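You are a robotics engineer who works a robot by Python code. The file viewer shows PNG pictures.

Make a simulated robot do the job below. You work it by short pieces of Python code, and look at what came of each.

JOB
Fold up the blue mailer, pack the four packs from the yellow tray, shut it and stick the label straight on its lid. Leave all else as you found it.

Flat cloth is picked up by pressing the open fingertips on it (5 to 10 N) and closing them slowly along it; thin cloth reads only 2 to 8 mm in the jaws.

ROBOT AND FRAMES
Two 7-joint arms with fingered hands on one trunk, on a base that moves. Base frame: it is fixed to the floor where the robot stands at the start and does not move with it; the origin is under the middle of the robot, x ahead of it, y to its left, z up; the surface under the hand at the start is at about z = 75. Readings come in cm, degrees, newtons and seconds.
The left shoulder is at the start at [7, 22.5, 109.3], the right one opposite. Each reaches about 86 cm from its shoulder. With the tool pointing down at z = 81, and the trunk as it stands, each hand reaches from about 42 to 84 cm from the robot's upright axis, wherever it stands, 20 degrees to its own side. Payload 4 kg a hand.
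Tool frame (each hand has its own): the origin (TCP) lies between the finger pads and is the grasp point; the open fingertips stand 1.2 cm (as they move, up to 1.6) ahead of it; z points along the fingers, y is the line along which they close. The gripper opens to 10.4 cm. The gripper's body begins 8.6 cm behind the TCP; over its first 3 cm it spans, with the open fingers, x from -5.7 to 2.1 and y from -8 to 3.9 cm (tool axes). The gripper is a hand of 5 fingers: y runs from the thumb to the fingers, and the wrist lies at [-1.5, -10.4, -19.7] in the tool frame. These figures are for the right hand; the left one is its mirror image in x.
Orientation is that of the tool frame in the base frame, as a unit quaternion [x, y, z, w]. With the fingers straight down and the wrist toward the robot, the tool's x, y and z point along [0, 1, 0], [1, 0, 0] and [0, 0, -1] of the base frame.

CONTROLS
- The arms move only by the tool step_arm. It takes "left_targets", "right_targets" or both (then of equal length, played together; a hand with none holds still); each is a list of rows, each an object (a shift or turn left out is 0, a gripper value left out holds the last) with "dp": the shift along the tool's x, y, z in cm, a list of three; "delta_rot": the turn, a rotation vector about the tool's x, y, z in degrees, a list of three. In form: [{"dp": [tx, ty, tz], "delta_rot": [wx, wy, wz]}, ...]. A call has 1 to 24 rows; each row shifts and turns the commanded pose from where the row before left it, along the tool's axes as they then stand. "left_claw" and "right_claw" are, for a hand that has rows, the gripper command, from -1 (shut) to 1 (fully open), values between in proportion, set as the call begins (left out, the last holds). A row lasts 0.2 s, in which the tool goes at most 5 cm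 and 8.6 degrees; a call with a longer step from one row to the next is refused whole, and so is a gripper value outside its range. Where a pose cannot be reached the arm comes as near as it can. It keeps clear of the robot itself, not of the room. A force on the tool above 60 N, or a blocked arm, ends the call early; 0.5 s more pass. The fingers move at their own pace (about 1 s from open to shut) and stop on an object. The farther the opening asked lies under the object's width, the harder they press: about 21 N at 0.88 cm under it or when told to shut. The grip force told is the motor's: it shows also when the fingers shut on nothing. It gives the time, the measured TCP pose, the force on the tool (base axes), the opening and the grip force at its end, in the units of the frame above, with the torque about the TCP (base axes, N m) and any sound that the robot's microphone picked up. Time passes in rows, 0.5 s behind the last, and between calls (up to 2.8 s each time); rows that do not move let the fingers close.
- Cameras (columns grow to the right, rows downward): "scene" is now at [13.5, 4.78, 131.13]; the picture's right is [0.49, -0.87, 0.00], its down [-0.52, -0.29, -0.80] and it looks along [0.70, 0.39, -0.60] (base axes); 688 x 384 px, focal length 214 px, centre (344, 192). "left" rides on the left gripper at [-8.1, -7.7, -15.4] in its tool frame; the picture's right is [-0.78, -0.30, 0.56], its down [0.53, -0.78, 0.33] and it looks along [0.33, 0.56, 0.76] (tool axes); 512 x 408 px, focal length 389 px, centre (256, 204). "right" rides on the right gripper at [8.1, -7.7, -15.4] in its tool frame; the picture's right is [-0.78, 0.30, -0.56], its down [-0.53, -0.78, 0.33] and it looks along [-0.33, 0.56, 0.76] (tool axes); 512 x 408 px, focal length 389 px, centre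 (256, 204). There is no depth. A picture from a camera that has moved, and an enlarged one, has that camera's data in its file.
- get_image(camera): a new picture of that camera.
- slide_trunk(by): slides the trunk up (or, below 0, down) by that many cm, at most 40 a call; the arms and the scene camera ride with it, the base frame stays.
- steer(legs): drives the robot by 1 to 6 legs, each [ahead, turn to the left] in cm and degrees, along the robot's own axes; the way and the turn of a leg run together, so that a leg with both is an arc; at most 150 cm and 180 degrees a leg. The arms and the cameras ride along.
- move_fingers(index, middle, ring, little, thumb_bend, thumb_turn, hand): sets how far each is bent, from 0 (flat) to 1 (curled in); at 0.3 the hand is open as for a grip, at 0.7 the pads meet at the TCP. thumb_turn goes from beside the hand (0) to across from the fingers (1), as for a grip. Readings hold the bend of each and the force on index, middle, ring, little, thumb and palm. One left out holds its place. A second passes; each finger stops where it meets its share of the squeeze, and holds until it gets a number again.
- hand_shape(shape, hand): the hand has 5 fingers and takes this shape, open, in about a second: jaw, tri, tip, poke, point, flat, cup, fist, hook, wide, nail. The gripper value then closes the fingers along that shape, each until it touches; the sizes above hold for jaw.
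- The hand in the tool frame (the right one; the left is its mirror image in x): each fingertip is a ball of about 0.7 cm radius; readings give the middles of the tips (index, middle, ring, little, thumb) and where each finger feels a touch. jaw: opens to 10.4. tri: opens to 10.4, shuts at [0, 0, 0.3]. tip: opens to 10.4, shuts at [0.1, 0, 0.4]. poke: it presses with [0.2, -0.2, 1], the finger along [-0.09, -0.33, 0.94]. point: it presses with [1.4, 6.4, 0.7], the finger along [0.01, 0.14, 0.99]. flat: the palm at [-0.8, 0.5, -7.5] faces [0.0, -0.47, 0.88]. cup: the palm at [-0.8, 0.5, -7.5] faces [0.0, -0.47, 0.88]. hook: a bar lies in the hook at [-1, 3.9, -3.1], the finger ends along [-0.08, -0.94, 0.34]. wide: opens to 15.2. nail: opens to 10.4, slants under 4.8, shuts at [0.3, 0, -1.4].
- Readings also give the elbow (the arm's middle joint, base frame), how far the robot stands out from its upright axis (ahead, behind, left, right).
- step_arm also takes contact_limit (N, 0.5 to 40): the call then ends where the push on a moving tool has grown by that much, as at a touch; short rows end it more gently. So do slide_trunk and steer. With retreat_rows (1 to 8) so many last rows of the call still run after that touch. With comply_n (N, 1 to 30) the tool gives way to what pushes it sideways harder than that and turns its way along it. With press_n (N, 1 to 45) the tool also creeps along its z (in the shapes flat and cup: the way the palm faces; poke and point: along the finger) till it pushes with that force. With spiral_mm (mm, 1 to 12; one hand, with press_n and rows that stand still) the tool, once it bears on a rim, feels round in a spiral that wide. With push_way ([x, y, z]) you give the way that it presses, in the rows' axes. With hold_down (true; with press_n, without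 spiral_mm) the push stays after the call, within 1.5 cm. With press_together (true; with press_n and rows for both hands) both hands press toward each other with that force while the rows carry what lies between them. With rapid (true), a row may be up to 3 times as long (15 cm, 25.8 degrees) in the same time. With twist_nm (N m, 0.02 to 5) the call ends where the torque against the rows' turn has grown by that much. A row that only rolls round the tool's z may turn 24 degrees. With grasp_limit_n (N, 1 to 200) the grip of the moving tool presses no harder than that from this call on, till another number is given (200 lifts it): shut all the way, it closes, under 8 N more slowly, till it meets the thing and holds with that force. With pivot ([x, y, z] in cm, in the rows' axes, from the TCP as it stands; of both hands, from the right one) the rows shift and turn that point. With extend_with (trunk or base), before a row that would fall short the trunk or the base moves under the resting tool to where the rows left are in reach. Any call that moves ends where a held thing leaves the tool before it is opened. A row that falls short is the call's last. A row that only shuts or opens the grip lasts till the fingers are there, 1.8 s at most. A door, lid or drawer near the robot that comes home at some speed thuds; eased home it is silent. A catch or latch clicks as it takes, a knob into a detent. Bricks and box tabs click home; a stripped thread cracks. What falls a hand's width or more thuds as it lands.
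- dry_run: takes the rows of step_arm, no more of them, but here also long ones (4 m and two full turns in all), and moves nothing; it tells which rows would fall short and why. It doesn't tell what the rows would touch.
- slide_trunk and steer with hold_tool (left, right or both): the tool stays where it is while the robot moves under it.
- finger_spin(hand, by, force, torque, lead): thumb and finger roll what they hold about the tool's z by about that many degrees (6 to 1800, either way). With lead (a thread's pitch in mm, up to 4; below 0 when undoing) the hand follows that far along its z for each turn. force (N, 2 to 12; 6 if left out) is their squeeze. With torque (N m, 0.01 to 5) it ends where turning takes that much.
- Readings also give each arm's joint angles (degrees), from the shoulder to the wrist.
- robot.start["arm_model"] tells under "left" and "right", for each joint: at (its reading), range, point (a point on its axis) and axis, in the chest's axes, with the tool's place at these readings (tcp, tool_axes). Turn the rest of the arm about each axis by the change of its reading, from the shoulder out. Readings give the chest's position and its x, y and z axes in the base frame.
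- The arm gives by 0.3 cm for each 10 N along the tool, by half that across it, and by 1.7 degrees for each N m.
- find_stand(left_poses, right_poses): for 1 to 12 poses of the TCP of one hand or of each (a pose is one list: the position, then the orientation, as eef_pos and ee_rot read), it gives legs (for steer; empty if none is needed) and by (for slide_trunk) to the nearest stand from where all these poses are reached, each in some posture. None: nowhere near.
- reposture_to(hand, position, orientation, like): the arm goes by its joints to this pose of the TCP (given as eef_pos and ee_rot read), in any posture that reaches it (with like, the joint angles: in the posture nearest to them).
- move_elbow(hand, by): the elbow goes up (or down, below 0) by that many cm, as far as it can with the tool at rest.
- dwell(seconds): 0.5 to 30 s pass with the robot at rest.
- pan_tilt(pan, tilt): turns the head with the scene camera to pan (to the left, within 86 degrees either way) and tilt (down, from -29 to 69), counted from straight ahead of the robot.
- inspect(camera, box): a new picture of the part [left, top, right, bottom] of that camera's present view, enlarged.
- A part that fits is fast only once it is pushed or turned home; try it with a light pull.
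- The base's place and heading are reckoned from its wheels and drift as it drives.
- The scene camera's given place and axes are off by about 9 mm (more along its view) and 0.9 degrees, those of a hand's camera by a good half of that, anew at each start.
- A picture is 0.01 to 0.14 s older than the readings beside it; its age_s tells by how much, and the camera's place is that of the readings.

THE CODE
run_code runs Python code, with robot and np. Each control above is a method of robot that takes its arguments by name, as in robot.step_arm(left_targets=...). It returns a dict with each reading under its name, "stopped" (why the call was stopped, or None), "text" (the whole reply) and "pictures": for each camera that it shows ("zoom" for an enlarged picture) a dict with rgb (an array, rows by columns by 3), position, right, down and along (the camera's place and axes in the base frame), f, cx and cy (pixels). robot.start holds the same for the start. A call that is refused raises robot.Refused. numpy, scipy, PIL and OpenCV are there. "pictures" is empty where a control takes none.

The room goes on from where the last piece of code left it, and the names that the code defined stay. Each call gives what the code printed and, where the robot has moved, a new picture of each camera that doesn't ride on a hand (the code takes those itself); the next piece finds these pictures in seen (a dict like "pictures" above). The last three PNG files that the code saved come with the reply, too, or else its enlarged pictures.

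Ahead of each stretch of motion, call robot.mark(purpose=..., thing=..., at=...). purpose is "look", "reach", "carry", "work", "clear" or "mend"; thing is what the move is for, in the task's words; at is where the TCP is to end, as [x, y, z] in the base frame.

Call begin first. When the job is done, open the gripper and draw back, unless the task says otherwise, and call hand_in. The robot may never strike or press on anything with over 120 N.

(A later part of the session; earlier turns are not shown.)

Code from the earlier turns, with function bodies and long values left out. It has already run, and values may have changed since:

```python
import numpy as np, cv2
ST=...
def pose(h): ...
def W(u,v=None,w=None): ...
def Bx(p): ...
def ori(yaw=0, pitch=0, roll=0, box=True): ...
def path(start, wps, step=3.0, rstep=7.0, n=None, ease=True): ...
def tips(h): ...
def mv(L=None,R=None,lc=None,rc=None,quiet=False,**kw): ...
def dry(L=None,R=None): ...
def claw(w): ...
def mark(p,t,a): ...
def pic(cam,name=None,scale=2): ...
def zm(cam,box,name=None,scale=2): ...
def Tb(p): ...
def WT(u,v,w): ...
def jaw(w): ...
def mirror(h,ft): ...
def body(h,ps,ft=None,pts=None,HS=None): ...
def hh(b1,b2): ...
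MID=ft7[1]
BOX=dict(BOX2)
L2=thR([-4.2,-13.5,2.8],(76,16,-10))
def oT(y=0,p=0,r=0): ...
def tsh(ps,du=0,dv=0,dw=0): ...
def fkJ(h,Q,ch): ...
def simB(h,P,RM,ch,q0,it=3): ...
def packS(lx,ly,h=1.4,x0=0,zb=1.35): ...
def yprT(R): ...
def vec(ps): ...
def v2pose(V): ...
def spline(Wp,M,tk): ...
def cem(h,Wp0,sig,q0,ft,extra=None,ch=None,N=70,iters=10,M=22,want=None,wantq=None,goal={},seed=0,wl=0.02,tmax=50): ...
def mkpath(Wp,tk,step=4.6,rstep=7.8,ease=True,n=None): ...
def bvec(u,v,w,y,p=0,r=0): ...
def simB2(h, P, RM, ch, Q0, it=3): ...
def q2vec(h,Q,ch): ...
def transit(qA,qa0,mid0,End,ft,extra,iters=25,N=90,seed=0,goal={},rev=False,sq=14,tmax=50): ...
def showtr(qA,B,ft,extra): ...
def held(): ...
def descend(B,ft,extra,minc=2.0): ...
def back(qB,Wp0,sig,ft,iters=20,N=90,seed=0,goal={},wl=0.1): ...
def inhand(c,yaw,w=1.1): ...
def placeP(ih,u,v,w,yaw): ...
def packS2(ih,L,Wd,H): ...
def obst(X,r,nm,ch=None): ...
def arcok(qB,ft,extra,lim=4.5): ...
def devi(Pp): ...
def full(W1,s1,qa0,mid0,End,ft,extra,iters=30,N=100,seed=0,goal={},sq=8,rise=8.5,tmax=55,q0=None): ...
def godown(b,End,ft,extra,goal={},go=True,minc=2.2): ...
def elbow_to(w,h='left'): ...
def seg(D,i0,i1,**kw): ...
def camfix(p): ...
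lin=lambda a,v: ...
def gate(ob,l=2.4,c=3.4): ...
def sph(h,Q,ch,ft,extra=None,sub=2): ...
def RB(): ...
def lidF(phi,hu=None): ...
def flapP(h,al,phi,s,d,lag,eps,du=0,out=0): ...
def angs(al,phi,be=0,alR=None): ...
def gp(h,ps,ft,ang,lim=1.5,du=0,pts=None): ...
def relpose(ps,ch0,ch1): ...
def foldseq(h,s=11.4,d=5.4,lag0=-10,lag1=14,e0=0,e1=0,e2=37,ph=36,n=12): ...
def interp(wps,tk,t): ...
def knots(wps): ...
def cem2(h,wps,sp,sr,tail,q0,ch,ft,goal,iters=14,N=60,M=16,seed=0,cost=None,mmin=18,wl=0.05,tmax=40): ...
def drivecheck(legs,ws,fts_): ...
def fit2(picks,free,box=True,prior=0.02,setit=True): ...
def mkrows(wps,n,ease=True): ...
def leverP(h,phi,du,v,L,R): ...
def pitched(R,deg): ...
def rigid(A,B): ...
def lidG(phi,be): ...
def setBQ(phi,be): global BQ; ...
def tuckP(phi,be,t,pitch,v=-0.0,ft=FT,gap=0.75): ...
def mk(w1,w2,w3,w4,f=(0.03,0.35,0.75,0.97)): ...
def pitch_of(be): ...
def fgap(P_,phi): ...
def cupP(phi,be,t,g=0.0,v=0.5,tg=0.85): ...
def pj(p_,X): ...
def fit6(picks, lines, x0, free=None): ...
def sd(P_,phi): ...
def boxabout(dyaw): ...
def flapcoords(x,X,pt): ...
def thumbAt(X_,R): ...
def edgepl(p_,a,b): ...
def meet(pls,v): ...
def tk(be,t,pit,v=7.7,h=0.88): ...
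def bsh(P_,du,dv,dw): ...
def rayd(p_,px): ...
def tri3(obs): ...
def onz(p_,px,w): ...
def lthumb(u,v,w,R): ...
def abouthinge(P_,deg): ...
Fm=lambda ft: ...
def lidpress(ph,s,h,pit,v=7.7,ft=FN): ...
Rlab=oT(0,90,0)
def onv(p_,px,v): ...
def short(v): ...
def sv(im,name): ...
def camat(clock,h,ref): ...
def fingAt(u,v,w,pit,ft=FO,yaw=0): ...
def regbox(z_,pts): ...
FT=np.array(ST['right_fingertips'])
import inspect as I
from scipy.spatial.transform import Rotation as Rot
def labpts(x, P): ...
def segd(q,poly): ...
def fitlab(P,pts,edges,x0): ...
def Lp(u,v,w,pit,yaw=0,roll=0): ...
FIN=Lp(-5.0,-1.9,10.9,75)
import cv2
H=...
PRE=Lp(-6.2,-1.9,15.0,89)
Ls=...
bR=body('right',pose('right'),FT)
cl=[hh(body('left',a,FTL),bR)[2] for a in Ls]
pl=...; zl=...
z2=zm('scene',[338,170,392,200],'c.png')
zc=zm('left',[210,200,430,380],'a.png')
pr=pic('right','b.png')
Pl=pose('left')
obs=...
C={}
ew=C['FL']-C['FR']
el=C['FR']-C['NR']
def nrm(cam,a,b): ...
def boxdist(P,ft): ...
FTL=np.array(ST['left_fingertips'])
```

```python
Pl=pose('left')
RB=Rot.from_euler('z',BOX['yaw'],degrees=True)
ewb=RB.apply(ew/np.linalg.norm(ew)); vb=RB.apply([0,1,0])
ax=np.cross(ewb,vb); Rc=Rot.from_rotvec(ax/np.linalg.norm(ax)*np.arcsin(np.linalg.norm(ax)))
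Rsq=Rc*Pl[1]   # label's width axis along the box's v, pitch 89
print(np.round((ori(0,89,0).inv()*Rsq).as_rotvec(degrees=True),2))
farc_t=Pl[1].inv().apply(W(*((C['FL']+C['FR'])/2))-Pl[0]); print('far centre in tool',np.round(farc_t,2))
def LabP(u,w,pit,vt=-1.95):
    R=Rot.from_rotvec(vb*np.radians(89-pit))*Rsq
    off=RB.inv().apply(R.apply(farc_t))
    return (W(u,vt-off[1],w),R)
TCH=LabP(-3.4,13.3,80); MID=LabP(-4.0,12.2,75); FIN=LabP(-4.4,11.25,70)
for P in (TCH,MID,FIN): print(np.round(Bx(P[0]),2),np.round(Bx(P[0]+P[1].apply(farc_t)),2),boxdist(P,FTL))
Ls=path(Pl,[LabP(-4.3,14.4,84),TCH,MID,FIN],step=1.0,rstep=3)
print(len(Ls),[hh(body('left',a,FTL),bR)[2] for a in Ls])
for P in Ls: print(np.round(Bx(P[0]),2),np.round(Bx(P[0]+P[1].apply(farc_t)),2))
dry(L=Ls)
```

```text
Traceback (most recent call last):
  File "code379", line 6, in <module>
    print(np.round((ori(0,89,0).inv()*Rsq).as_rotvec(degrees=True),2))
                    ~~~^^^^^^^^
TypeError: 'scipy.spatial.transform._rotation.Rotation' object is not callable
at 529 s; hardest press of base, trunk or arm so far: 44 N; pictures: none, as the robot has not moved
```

```python
RBx=Rot.from_euler('z',BOX['yaw'],degrees=True)
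def RB(): return Rot.from_euler('z',BOX['yaw'],degrees=True)
print(np.round(Bx(pose('left')[0]),2), np.round(Bx(pose('right')[0]),2), np.round((ori(0,90,0).inv()*pose('left')[1]).as_rotvec(degrees=True),2))
Rsq=Rc*Pl[1]
print(np.round((ori(0,89,0).inv()*Rsq).as_rotvec(degrees=True),2))
farc_t=Pl[1].inv().apply(W(*((C['FL']+C['FR'])/2))-Pl[0]); print('far centre in tool',np.round(farc_t,2))
def LabP(u,w,pit,vt=-1.95):
    R=Rot.from_rotvec(vb*np.radians(89-pit))*Rsq
    off=RBx.inv().apply(R.apply(farc_t))
    return (W(u,vt-off[1],w),R)
TCH=LabP(-3.4,13.3,80); MID=LabP(-4.0,12.2,75); FIN=LabP(-4.4,11.25,70)
for P in (TCH,MID,FIN): print(np.round(Bx(P[0]),2),np.round(Bx(P[0]+P[1].apply(farc_t)),2),boxdist(P,FTL))
Ls=path(Pl,[LabP(-4.3,14.4,84),TCH,MID,FIN],step=1.0,rstep=3)
print(len(Ls),[hh(body('left',a,FTL),bR)[2] for a in Ls])
for P in Ls: print(np.round(Bx(P[0]),2),np.round(Bx(P[0]+P[1].apply(farc_t)),2))
dry(L=Ls)
```

```text
[-6.08 -1.88 14.77] [  0.11 -12.37  13.35] [0.92 0.41 0.  ]
[-0.07  1.54 -3.38]
far centre in tool [-0.33 -3.37  9.8 ]
[-3.4  -1.69 13.3 ] [ 5.69 -1.95  8.31] (np.float64(2.57), np.float64(1.74), np.float64(9.18))
[-4.   -1.69 12.2 ] [ 4.62 -1.95  6.44] (np.float64(1.81), np.float64(1.19), np.float64(9.63))
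[-4.4  -1.69 11.25] [ 3.68 -1.95  4.76] (np.float64(1.06), np.float64(0.66), np.float64(8.92))
9 [2.8, 2.5, 2.2, 2.2, 2.4, 2.9, 3.3, 3.6, 3.7]
[-5.76 -1.83 14.76] [ 3.94 -2.09 11.11]
[-5.11 -1.75 14.66] [ 4.48 -2.   10.72]
[-4.35 -1.69 14.42] [ 5.08 -1.95 10.1 ]
[-3.6  -1.69 13.76] [ 5.62 -1.95  9.02]
[-3.47 -1.69 13.02] [ 5.51 -1.95  7.84]
[-3.88 -1.69 12.4 ] [ 4.83 -1.95  6.78]
[-4.17 -1.69 11.83] [ 4.25 -1.95  5.78]
[-4.34 -1.69 11.43] [ 3.86 -1.95  5.08]
[-4.4  -1.69 11.25] [ 3.68 -1.95  4.76]
dry: every row is in reach
at 529 s; hardest press of base, trunk or arm so far: 44 N; pictures: scene
```

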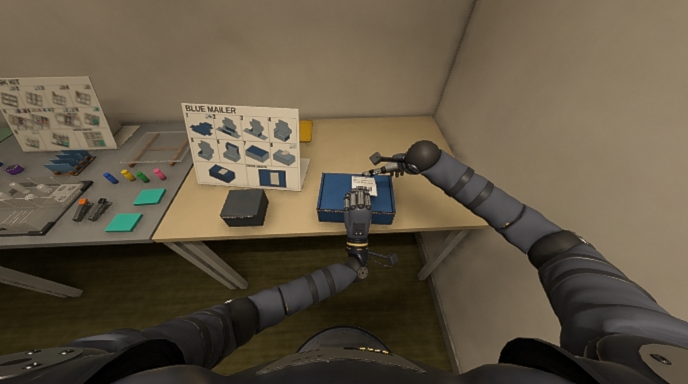

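```python
mark('carry','label',FIN[0])
r=mv(L=Ls,contact_limit=4)
print(r['stopped'],ST['left_gripper_width'],ST['left_finger forces'],ST.get('left_touch'))
zl=zm('scene',[305,165,405,230],'c.png')
pl=pic('left','a.png')
z2=zm('scene',[338,172,392,202],'b.png')
```

```text
clock: 531.5 | left_touch: [[-0.5, 0.11, 0.34], [1.06, 0.15, 0.2], -, -, [-0.13, 0.13, 0.13]] | left joints allow a turn about the tool's z of: [100.0, -20.0] | hardest press of base, trunk or arm so far: 44 N | stops so far: 1  
  left box [-4.48 -1.6  11.03] F [ 0.4 -0.6 -0.4] M [-0.02, 0.03, -0.04] w 0.09 ff [7.3, 2.9, 0.1, 0.0, 10.0, 0.0] elb [0.73, 43.31, 87.29] q [14.4, 2.0, -61.4, 79.8, 81.9, 62.3, -72.6]
None 0.09 [7.3, 2.9, 0.1, 0.0, 10.0, 0.0] [[-0.5, 0.11, 0.34], [1.06, 0.15, 0.2], None, None, [-0.13, 0.13, 0.13]]
at 532 s; hardest press of base, trunk or arm so far: 44 N; pictures: scene, c.png, a.png, b.png
```

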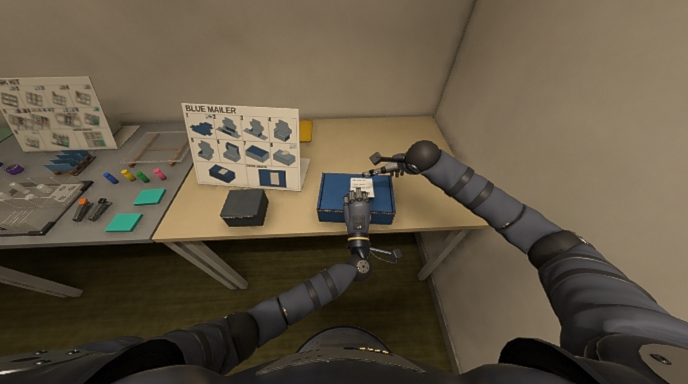

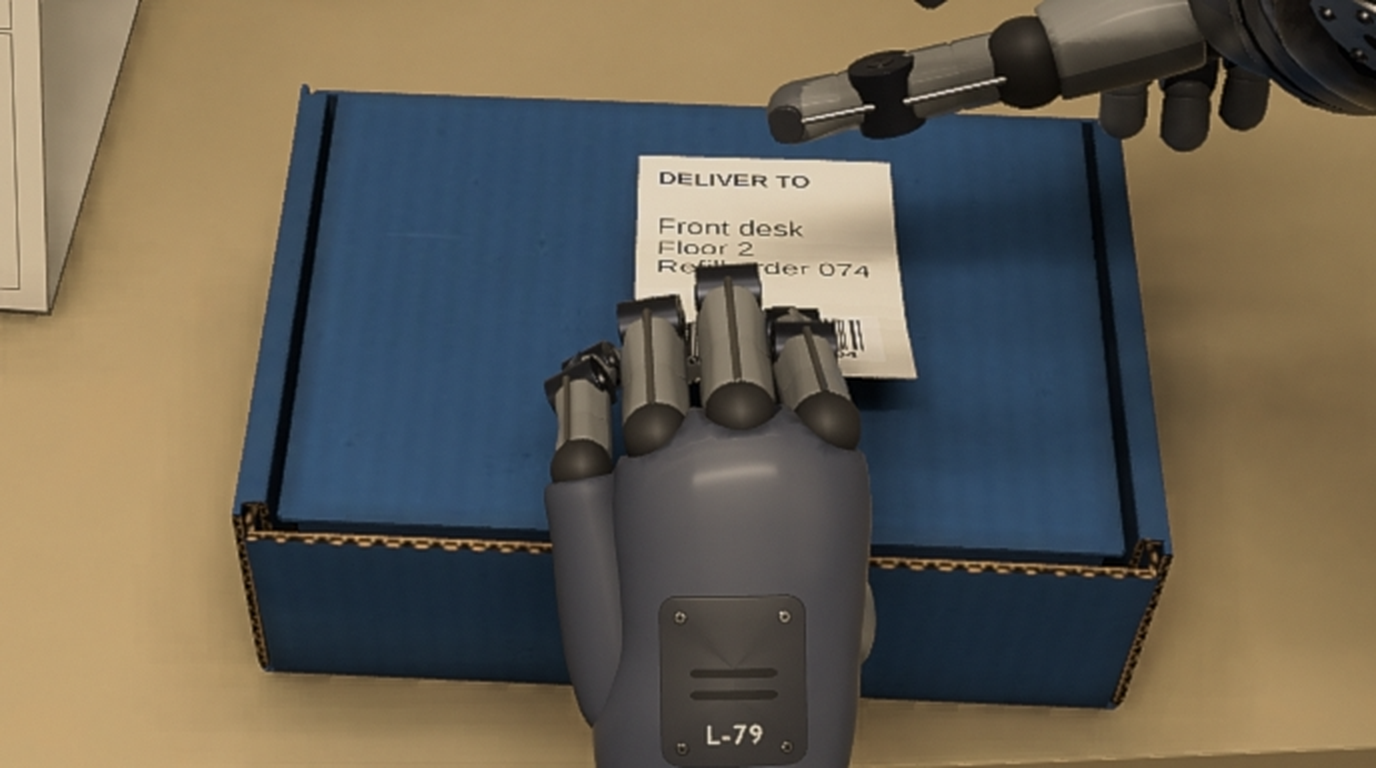

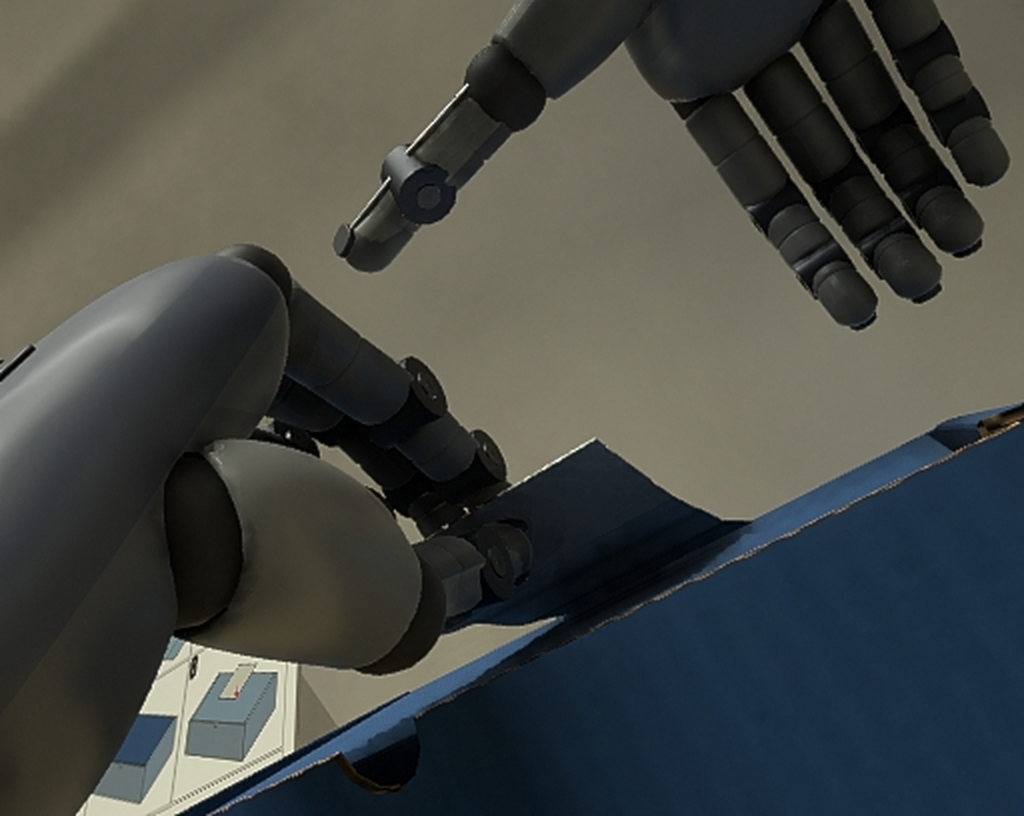

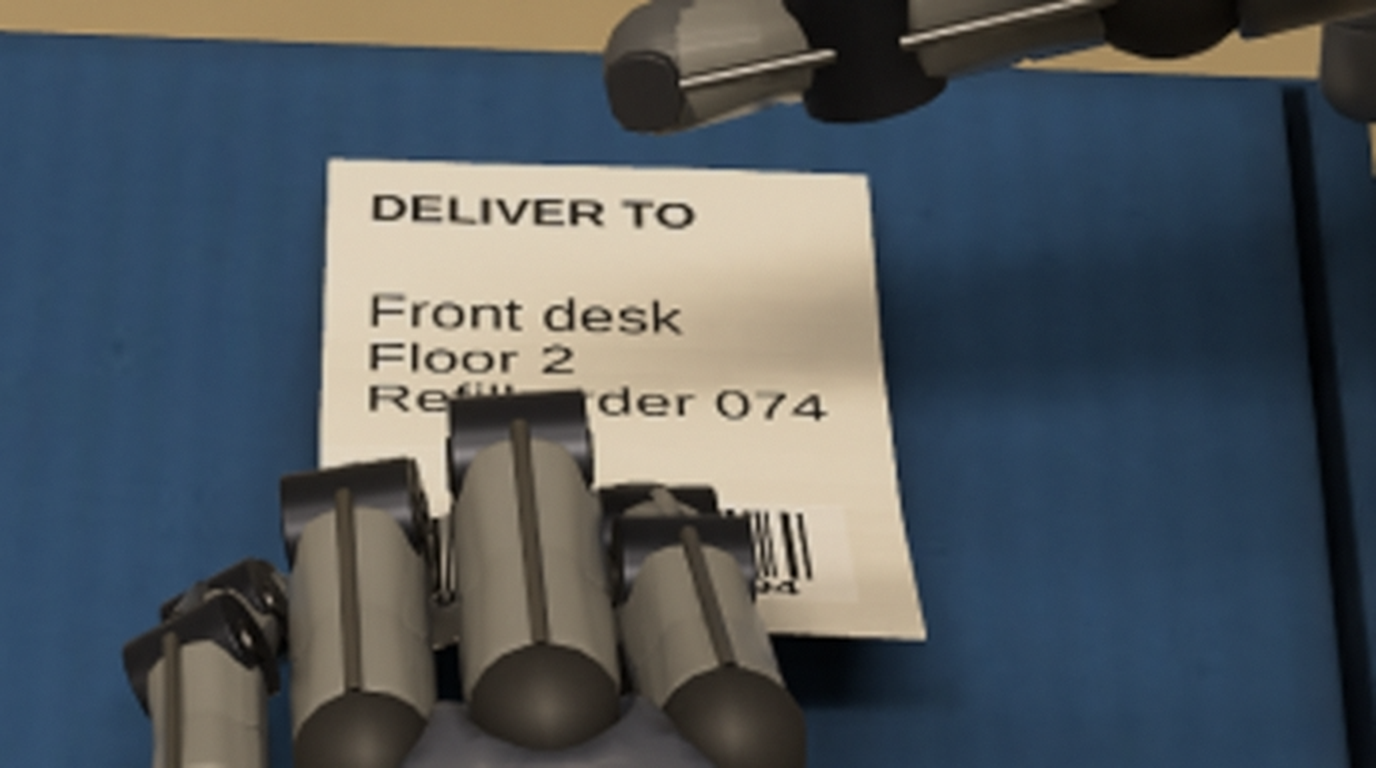

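```python
for px in [(329,158),(868,175)]: print(np.round(Bx(onz(z2,px,8.1)),2))
print(np.round(Bx(tri3([(z2,(927,640)),(pl,(596,438))])[0]),2))
FT=np.array(ST['right_fingertips']); print(FT.tolist())
Pr=pose('right')
H1=fingAt(4.1,-2.7,10.0,0,ft=FT)
Rs=path(Pr,[fingAt(3.9,-7.5,12.6,0,ft=FT),fingAt(4.1,-3.6,11.4,0,ft=FT),H1],step=2.6)
bL=body('left',pose('left'),FTL)
cl=[hh(bL,body('right',a,FT)) for a in Rs+[fingAt(4.1,-2.7,9.0,0,ft=FT)]]; print(cl)
if min(c[2] for c in cl)>1.2 and dry(R=Rs):
    mark('work','label',fingAt(4.1,-2.7,9.2,0,ft=FT)[0])
    r=mv(R=Rs)
    r=mv(R=[H1]*3,press_n=6,hold_down=True)
    print(r['stopped'],ST['right_finger forces'],ST.get('right_touch'),ST['left_finger forces'],ST['left_ft_force'])
    print(np.round([Bx(t) for t in tips('right')],2))
    zl=zm('scene',[305,165,405,230],'c.png')
    pl=pic('left','a.png'); pr=pic('right','b.png')
```

```text
[6.04 2.07 8.1 ]
[ 6.1  -5.62  8.1 ]
[-5.32 -5.55 11.84]
[[0.53, 3.5, 0.42], [-1.26, 3.25, 0.55], [-2.72, 3.62, -0.01], [-4.27, 3.79, -1.14], [10.5, -3.92, -6.9]]
[('middle', 'thumb', 3.8), ('middle', 'thumb', 3.9), ('middle', 'thumb', 4.4), ('middle', 'thumb', 4.7), ('middle', 'thumb', 4.2), ('middle', 'thenar', 3.5), ('middle', 'thenar', 3.1), ('middle', 'thenar', 2.5)]
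dry: every row is in reach
clock: 533.4 | left_touch: [[-0.48, 0.13, 0.34], [1.08, 0.17, 0.22], -, -, [-0.07, 0.07, 0.19]] | right joints allow a turn about the tool's z of: [60.0, -140.0] | hardest press of base, trunk or arm so far: 44 N | stops so far: 1  
  right box [ 0.94 -1.32 10.52] F [-0.  -1.   0.2] M [0.05, 0.02, 0.04] w 12.83 ff [0.0, 0.0, 0.0, 0.1, 0.1, 0.0] elb [19.53, -10.05, 99.81] q [49.6, 19.9, -60.2, 92.5, 20.2, -83.6, 59.7]
clock: 534.4 | left_mean force: [0.04, 0.05, 0.07] | left_touch: [[-0.54, 0.1, 0.29], [1.1, 0.19, 0.2], -, -, [0.0, 0.0, 0.28]] | right_mean force: [0.33, -0.08, 0.7] | right_still pressing with: 6 | right_touch: [-, [-0.79, 3.22, 1.46], -, -, -] | right joints allow a turn about the tool's z of: [110.0, -140.0] | hardest press of base, trunk or arm so far: 44 N | stops so far: 1  
  right box [ 0.7  -1.58  9.85] F [-0.7 -0.7  1.7] M [0.0, -0.08, 0.02] w 12.83 ff [0.1, 0.6, 0.0, 0.1, 0.0, 0.0] elb [19.24, -9.8, 99.55] q [48.7, 20.3, -60.5, 92.7, 19.1, -82.6, 60.1]
None [0.1, 0.6, 0.0, 0.1, 0.0, 0.0] [None, [-0.79, 3.22, 1.46], None, None, None] [7.1, 3.0, 0.0, 0.0, 10.0, 0.1] [0.4, -0.4, -0.8]
[[ 4.2  -1.06  9.46]
 [ 3.95 -2.85  9.32]
 [ 4.31 -4.32  9.88]
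 [ 4.47 -5.87 11.  ]
 [-3.23  8.91 16.76]]
at 534 s; hardest press of base, trunk or arm so far: 44 N; pictures: scene, c.png, a.png, b.png
```

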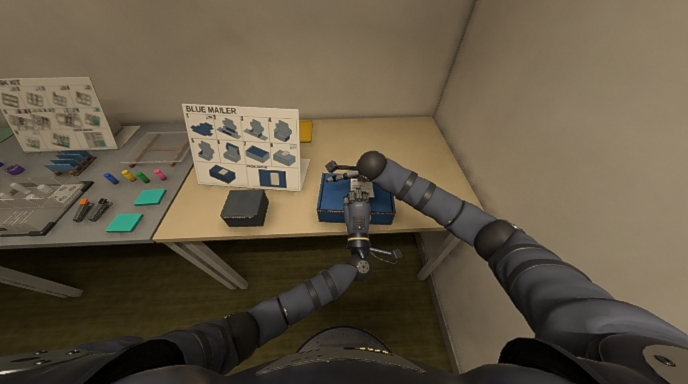

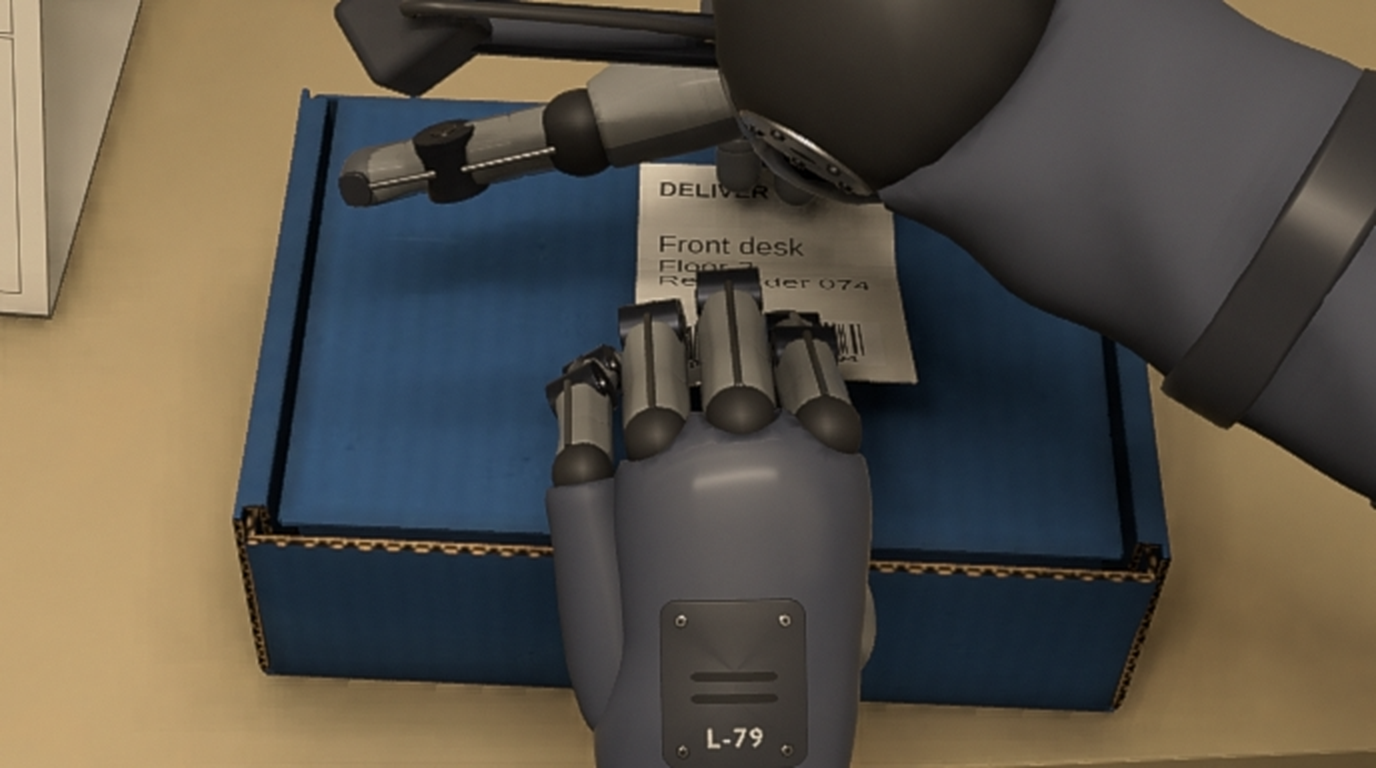

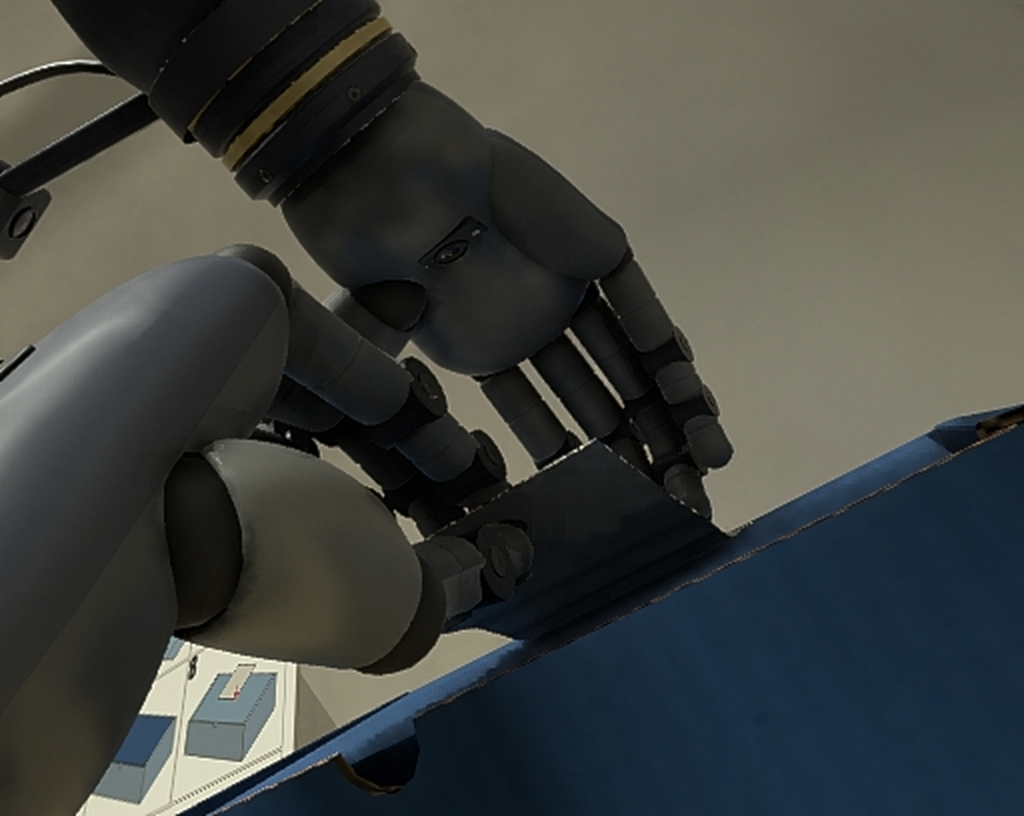

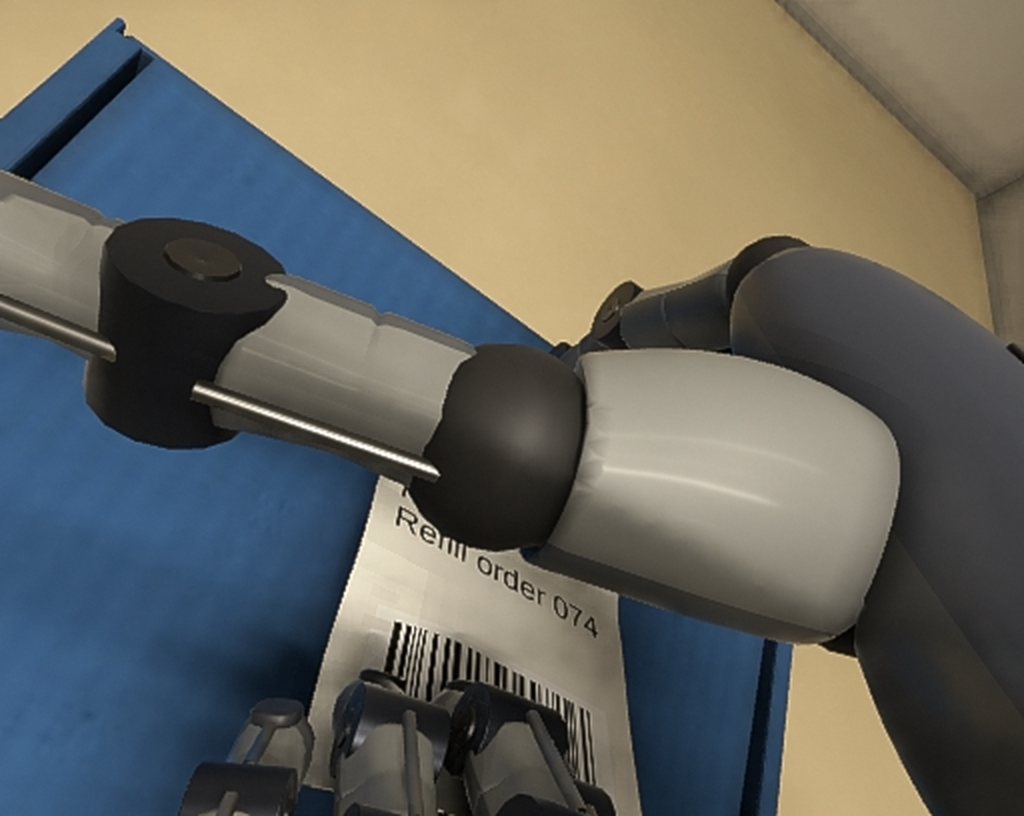

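```python
Pl=pose('left')
Ls=[bsh(Pl,0,0,0.35),bsh(Pl,-0.1,0,0.6),bsh(Pl,-0.7,0,0.85),bsh(Pl,-1.7,0,1.15),bsh(Pl,-3.2,0.1,1.4),bsh(Pl,-5.2,0.4,1.6)]
ftO=mirror(jaw(1.2)) if jaw(1.2)[0][0]>0 else jaw(1.2)
print(np.round(ftO,2).tolist())
print([boxdist(P,ftO) for P in Ls])
bR=body('right',pose('right'),FT); print([hh(body('left',a,ftO),bR) for a in Ls])
LREST=(WT(-35,40,13.5),oT(-2,84,0))
L2=path(Ls[-1],[bsh(Ls[-1],-4.5,4,0.6),LREST],step=4.2)
print(len(L2),[hh(body('left',a,mirror(jaw(10.4))),bR)[2] for a in L2],[boxdist(P,mirror(jaw(10.4))) for P in L2])
dry(L=Ls+L2)
```

```text
Traceback (most recent call last):
  File "code384", line 3, in <module>
    ftO=mirror(jaw(1.2)) if jaw(1.2)[0][0]>0 else jaw(1.2)
        ~~~~~~^^^^^^^^^^
TypeError: mirror() missing 1 required positional argument: 'ft'
at 534 s; hardest press of base, trunk or arm so far: 44 N; pictures: none, as the robot has not moved
```

```python
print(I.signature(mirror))
ftO=mirror('left',jaw(1.2)); ftW_=mirror('left',jaw(10.4))
print(np.round(ftO,2).tolist())
print([boxdist(P,ftO) for P in Ls])
bR=body('right',pose('right'),FT); print([hh(body('left',a,ftO),bR) for a in Ls])
LREST=(WT(-35,40,13.5),oT(-2,84,0))
L2=path(Ls[-1],[bsh(Ls[-1],-4.5,4,0.6),LREST],step=4.2)
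print(len(L2),[hh(body('left',a,ftW_),bR)[2] for a in L2],[boxdist(P,ftW_) for P in L2])
dry(L=Ls+L2)
```

```text
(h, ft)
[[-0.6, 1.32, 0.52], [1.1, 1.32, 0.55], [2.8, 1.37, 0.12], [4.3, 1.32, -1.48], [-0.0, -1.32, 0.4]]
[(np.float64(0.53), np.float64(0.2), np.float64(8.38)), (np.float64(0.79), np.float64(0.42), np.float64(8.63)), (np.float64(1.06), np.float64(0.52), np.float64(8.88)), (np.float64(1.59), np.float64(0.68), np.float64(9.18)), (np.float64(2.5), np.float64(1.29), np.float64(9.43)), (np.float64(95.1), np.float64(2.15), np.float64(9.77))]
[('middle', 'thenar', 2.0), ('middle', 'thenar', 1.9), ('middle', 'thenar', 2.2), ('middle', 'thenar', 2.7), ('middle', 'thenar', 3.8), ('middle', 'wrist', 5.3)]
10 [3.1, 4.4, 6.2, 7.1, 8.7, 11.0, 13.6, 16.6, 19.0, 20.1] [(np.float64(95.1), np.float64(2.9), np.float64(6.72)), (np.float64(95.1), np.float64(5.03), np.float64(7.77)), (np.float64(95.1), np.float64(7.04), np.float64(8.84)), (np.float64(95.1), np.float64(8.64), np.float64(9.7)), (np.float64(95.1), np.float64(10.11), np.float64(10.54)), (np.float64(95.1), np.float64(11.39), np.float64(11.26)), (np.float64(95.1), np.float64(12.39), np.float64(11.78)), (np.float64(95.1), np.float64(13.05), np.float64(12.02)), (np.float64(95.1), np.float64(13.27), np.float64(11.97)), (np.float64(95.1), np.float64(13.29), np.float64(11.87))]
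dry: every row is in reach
at 534 s; hardest press of base, trunk or arm so far: 44 N; pictures: scene
```

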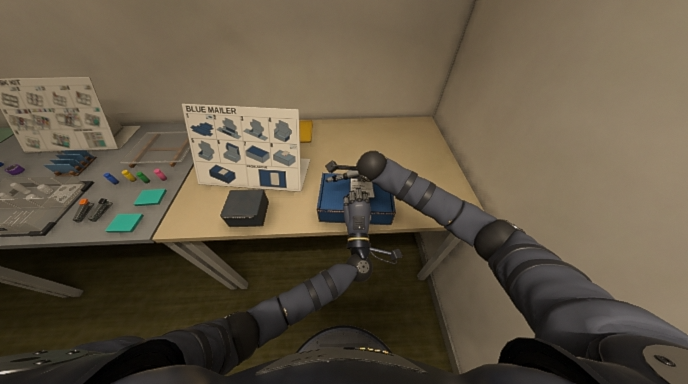

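```python
Ls=[bsh(Pl,0,0,0.45),bsh(Pl,-0.1,0,0.7),bsh(Pl,-0.7,0,0.95),bsh(Pl,-1.7,0,1.2),bsh(Pl,-3.2,0.1,1.45),bsh(Pl,-5.2,0.4,1.6)]
mark('clear','label',LREST[0])
r=mv(L=Ls,lc=claw(0.8))
print(r['stopped'],ST['left_gripper_width'],ST['left_finger forces'],ST['right_finger forces'],ST['right_ft_force'])
zl=zm('scene',[305,165,405,230],'c.png')
pl=pic('left','a.png'); pr=pic('right','b.png')
```

```text
clock: 536.1 | left_touch: [-, -, -, -, [-0.06, 0.1, 0.12]] | right_still pressing with: 6 | right_touch: [-, [-0.82, 2.96, 1.42], -, -, -] | left joints allow a turn about the tool's z of: [100.0, -30.0] | hardest press of base, trunk or arm so far: 44 N | stops so far: 1  
  left box [-9.63 -1.26 12.76] F [-0.2 -0.5 -0.1] M [-0.02, 0.01, 0.04] w 0.75 ff [0.0, 0.1, 0.1, 0.0, 0.9, 0.0] elb [-2.64, 44.77, 86.76] q [8.4, 5.5, -63.3, 90.3, 80.9, 64.1, -78.3]
None 0.75 [0.0, 0.1, 0.1, 0.0, 0.9, 0.0] [0.1, 5.5, 0.0, 0.0, 0.1, 0.0] [-1.9, 0.1, 6.0]
at 536 s; hardest press of base, trunk or arm so far: 44 N; pictures: scene, c.png, a.png, b.png
```

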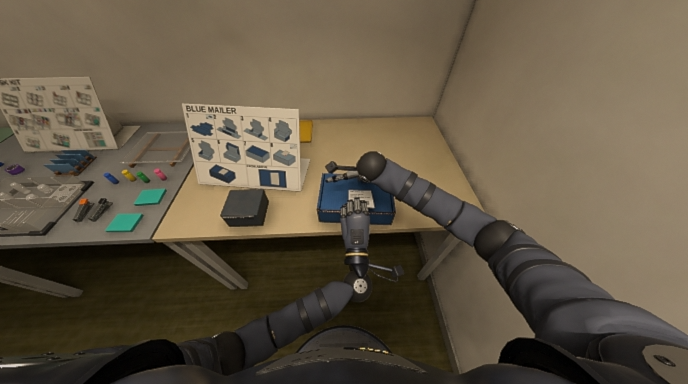

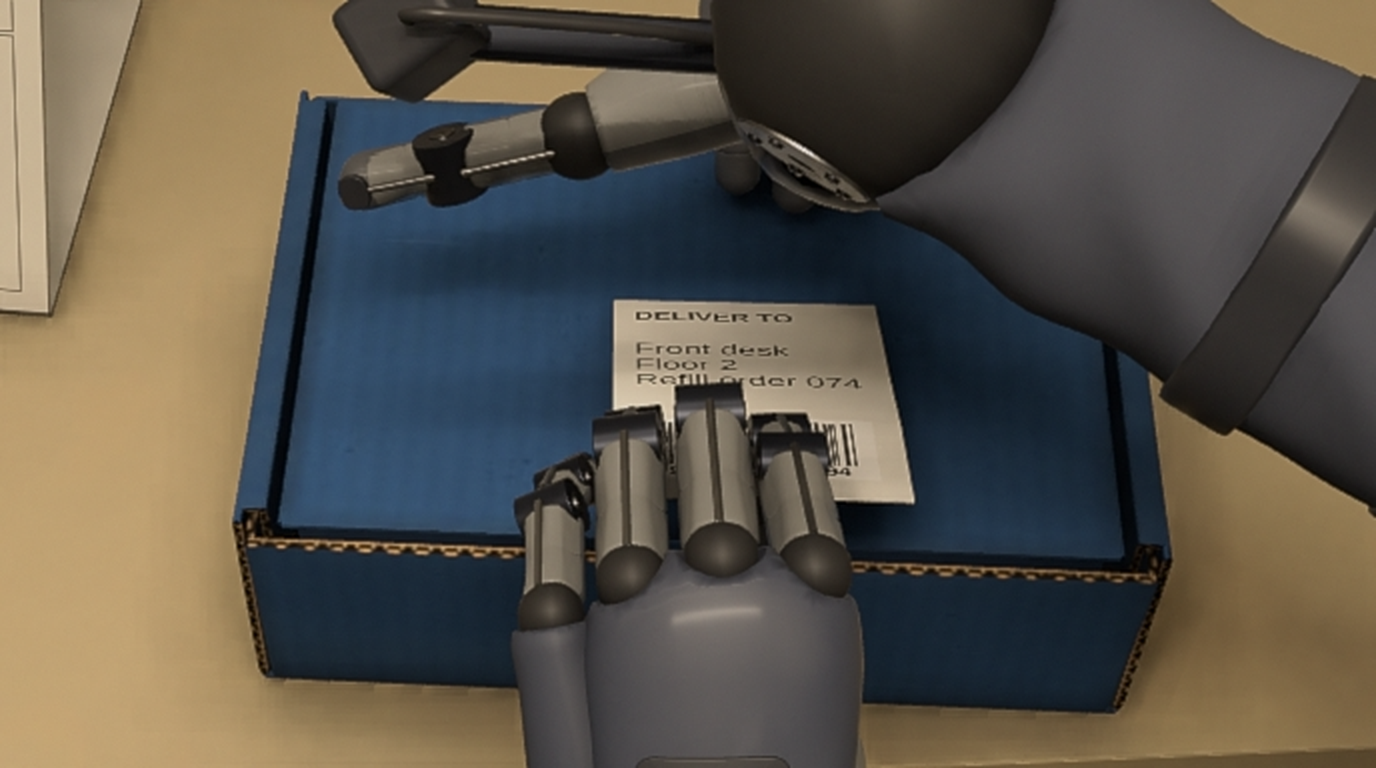

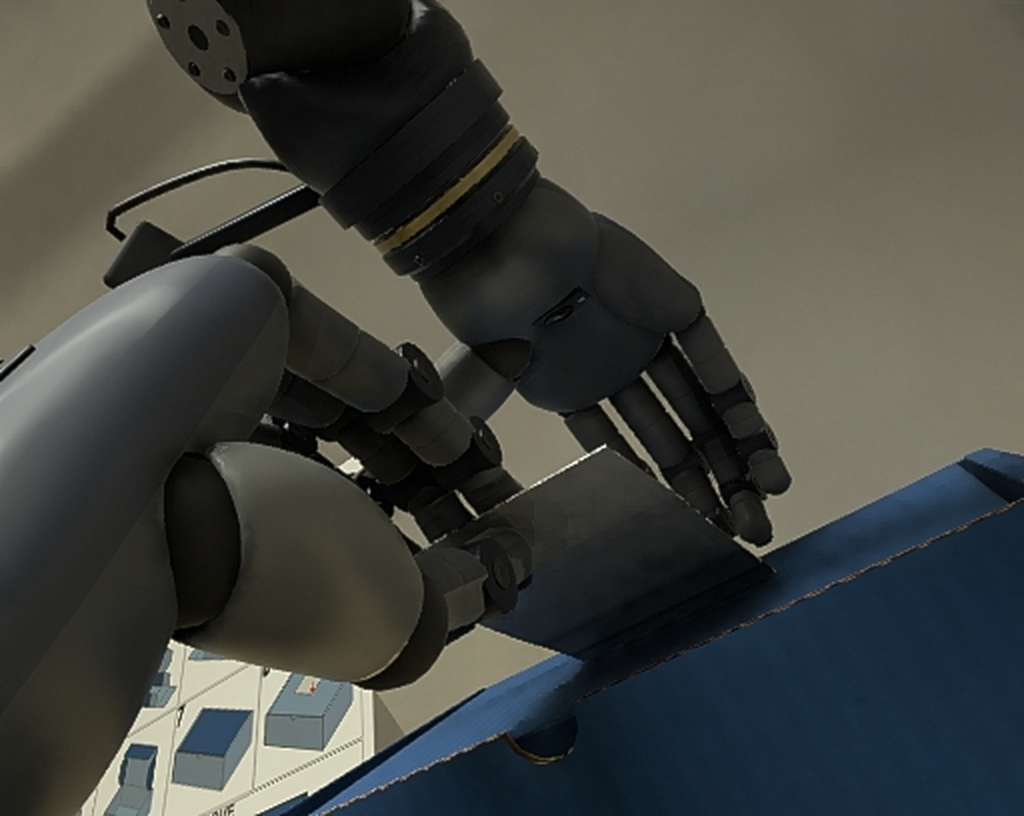

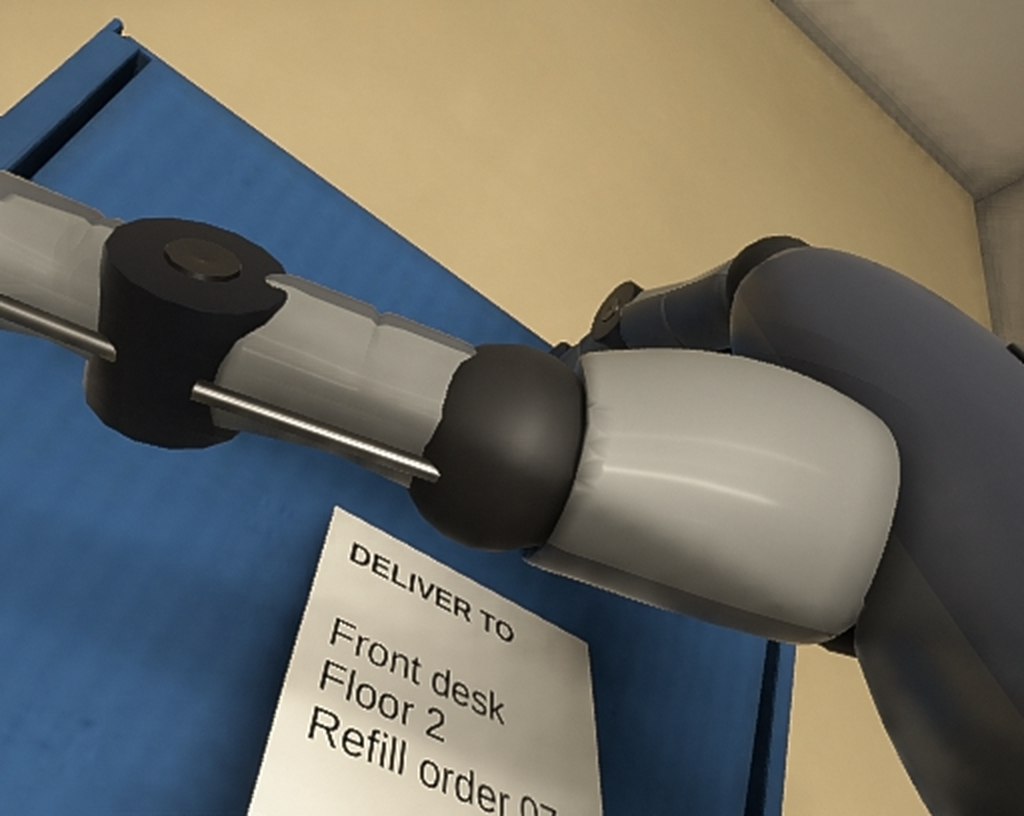

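```python
print(ST['left_fingertips'],ST['left_bend'],ST['left_finger_force'],ST['left_touch'])
print(r['text'])
zc=zm('left',[195,215,315,315],'a.png')
z2=zm('scene',[338,184,392,214],'b.png')
```

```text
[[-0.53, 0.86, 0.32], [1.02, 0.94, 0.34], [2.73, 0.78, -0.1], [4.26, 0.79, -1.23], [-0.17, -0.63, 0.14]] [0.7, 0.7, 0.7, 0.7, 0.68, 1.0] 0.0 [None, None, None, None, [-0.06, 0.1, 0.12]]
clock: 536.1
left_eef_pos: [35.35, 17.81, 87.65]
left_ee_rot: [0.559, 0.6, 0.401, 0.408]
left_ft_force: [-0.2, -0.5, -0.1]
left_moment: [-0.02, 0.01, 0.04]
left_gripper_width: 0.75
left_finger_force: 0.0
left_shape: jaw
left_bend: [0.7, 0.7, 0.7, 0.7, 0.68, 1.0]
left_finger forces: [0.0, 0.1, 0.1, 0.0, 0.9, 0.0]
left_fingertips: [[-0.53, 0.86, 0.32], [1.02, 0.94, 0.34], [2.73, 0.78, -0.1], [4.26, 0.79, -1.23], [-0.17, -0.63, 0.14]]
left_touch: [-, -, -, -, [-0.06, 0.1, 0.12]]
left_joint angles: [8.4, 5.5, -63.3, 90.3, 80.9, 64.1, -78.3]
left_elbow: [-2.64, 44.77, 86.76]
right_eef_pos: [45.62, 17.63, 84.72]
right_ee_rot: [0.706, 0.708, 0.004, 0.003]
right_ft_force: [-1.9, 0.1, 6.0]
right_still pressing with: 6
right_moment: [-0.05, -0.22, -0.04]
right_gripper_width: 12.83
right_finger_force: 3.3
right_shape: fingers
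right_bend: [0.49, 0.52, 0.48, 0.48, 0.34, 0.11]
right_finger forces: [0.1, 5.5, 0.0, 0.0, 0.1, 0.0]
right_fingertips: [[0.53, 3.5, 0.42], [-1.21, 3.0, 0.54], [-2.72, 3.62, -0.01], [-4.27, 3.79, -1.14], [10.5, -3.92, -6.9]]
right_touch: [-, [-0.82, 2.96, 1.42], -, -, -]
right_joint angles: [48.6, 20.2, -60.6, 92.7, 18.7, -82.5, 60.3]
right_elbow: [19.1, -9.74, 99.4]
left joints allow a turn about the tool's z of: [100.0, -30.0]
trunk travel left (down, up): [-68.9, 25.1]
robot x, y, heading: [-13.9, 20.38, 3.6]
stands out: [65.7, 27.0, 30.8, 39.8]
chest position: [-14.17, 20.31, 119.55]
chest axes: [[0.9983, 0.0581, 0.0006], [-0.0581, 0.9983, -0.0001], [-0.0006, 0.0, 1.0]]
head pan, tilt: [-0.1, 50.0]
hardest press of base, trunk or arm so far: 44 N
stops so far: 1
at 536 s; hardest press of base, trunk or arm so far: 44 N; pictures: a.png, b.png
```

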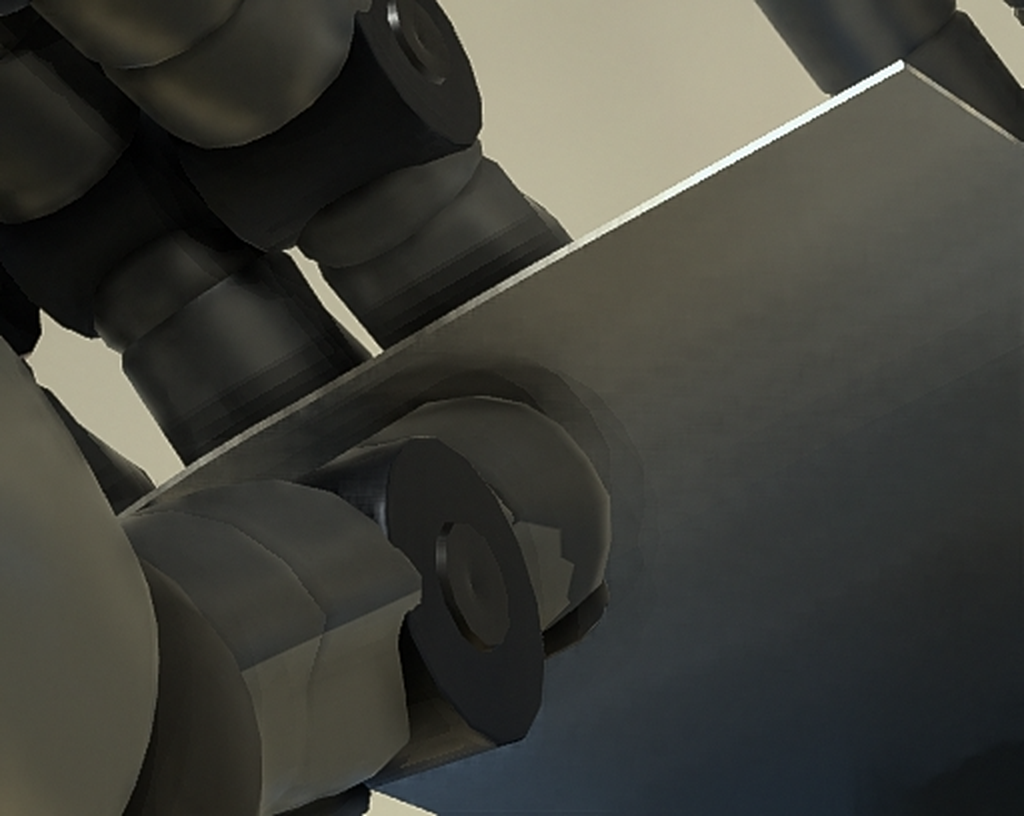

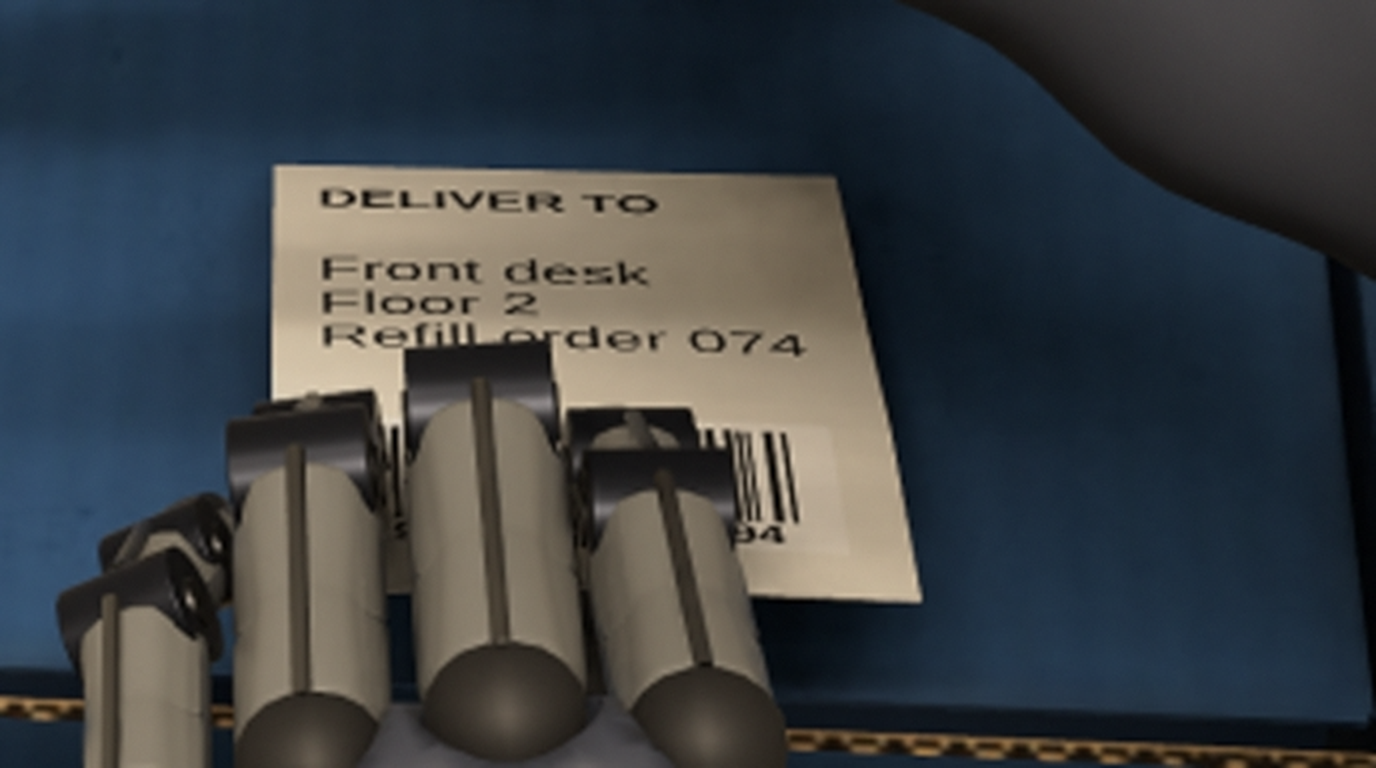

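```python
Pl=pose('left'); Pr=pose('right')
PRE2=LabP(-4.7,14.1,83)
Lp_=path(Pl,[LabP(-8.2,13.9,78),PRE2],step=1.4,rstep=4)
Ls=[Pl,Pl]+Lp_
RUP=bsh(Pr,0.8,-0.6,4.2)
Rp_=path(Pr,[bsh(Pr,0.1,0,1.5),RUP],n=4)
Rs=Rp_+[RUP]*(len(Ls)-len(Rp_))
print(len(Ls),len(Rs),[hh(body('left',a,FTL),body('right',b,FT))[2] for a,b in zip(Ls,Rs)])
print([hh(body('left',a,FTL),body('right',RUP,FT))[2] for a in (TCH,MID,FIN)])
for P in Ls: print(np.round(Bx(P[0]),2),np.round(Bx(P[0]+P[1].apply(farc_t)),2))
dry(L=Ls,R=Rs)
```

```text
9 9 [5.7, 6.8, 7.7, 7.8, 7.1, 6.4, 5.6, 4.9, 4.6]
[4.2, 5.1, 5.7]
[-9.63 -1.26 12.76] [-1.58 -1.56  6.24]
[-9.63 -1.26 12.76] [-1.58 -1.56  6.24]
[-9.5  -1.36 13.  ] [-1.31 -1.65  6.64]
[-9.1  -1.54 13.45] [-0.63 -1.82  7.48]
[-8.4  -1.68 13.86] [ 0.43 -1.95  8.42]
[-7.5  -1.69 13.99] [ 1.53 -1.95  8.89]
[-6.3  -1.69 14.07] [ 2.88 -1.96  9.25]
[-5.24 -1.69 14.1 ] [ 4.05 -1.95  9.49]
[-4.7  -1.69 14.1 ] [ 4.64 -1.95  9.59]
dry: every row is in reach
at 536 s; hardest press of base, trunk or arm so far: 44 N; pictures: scene
```

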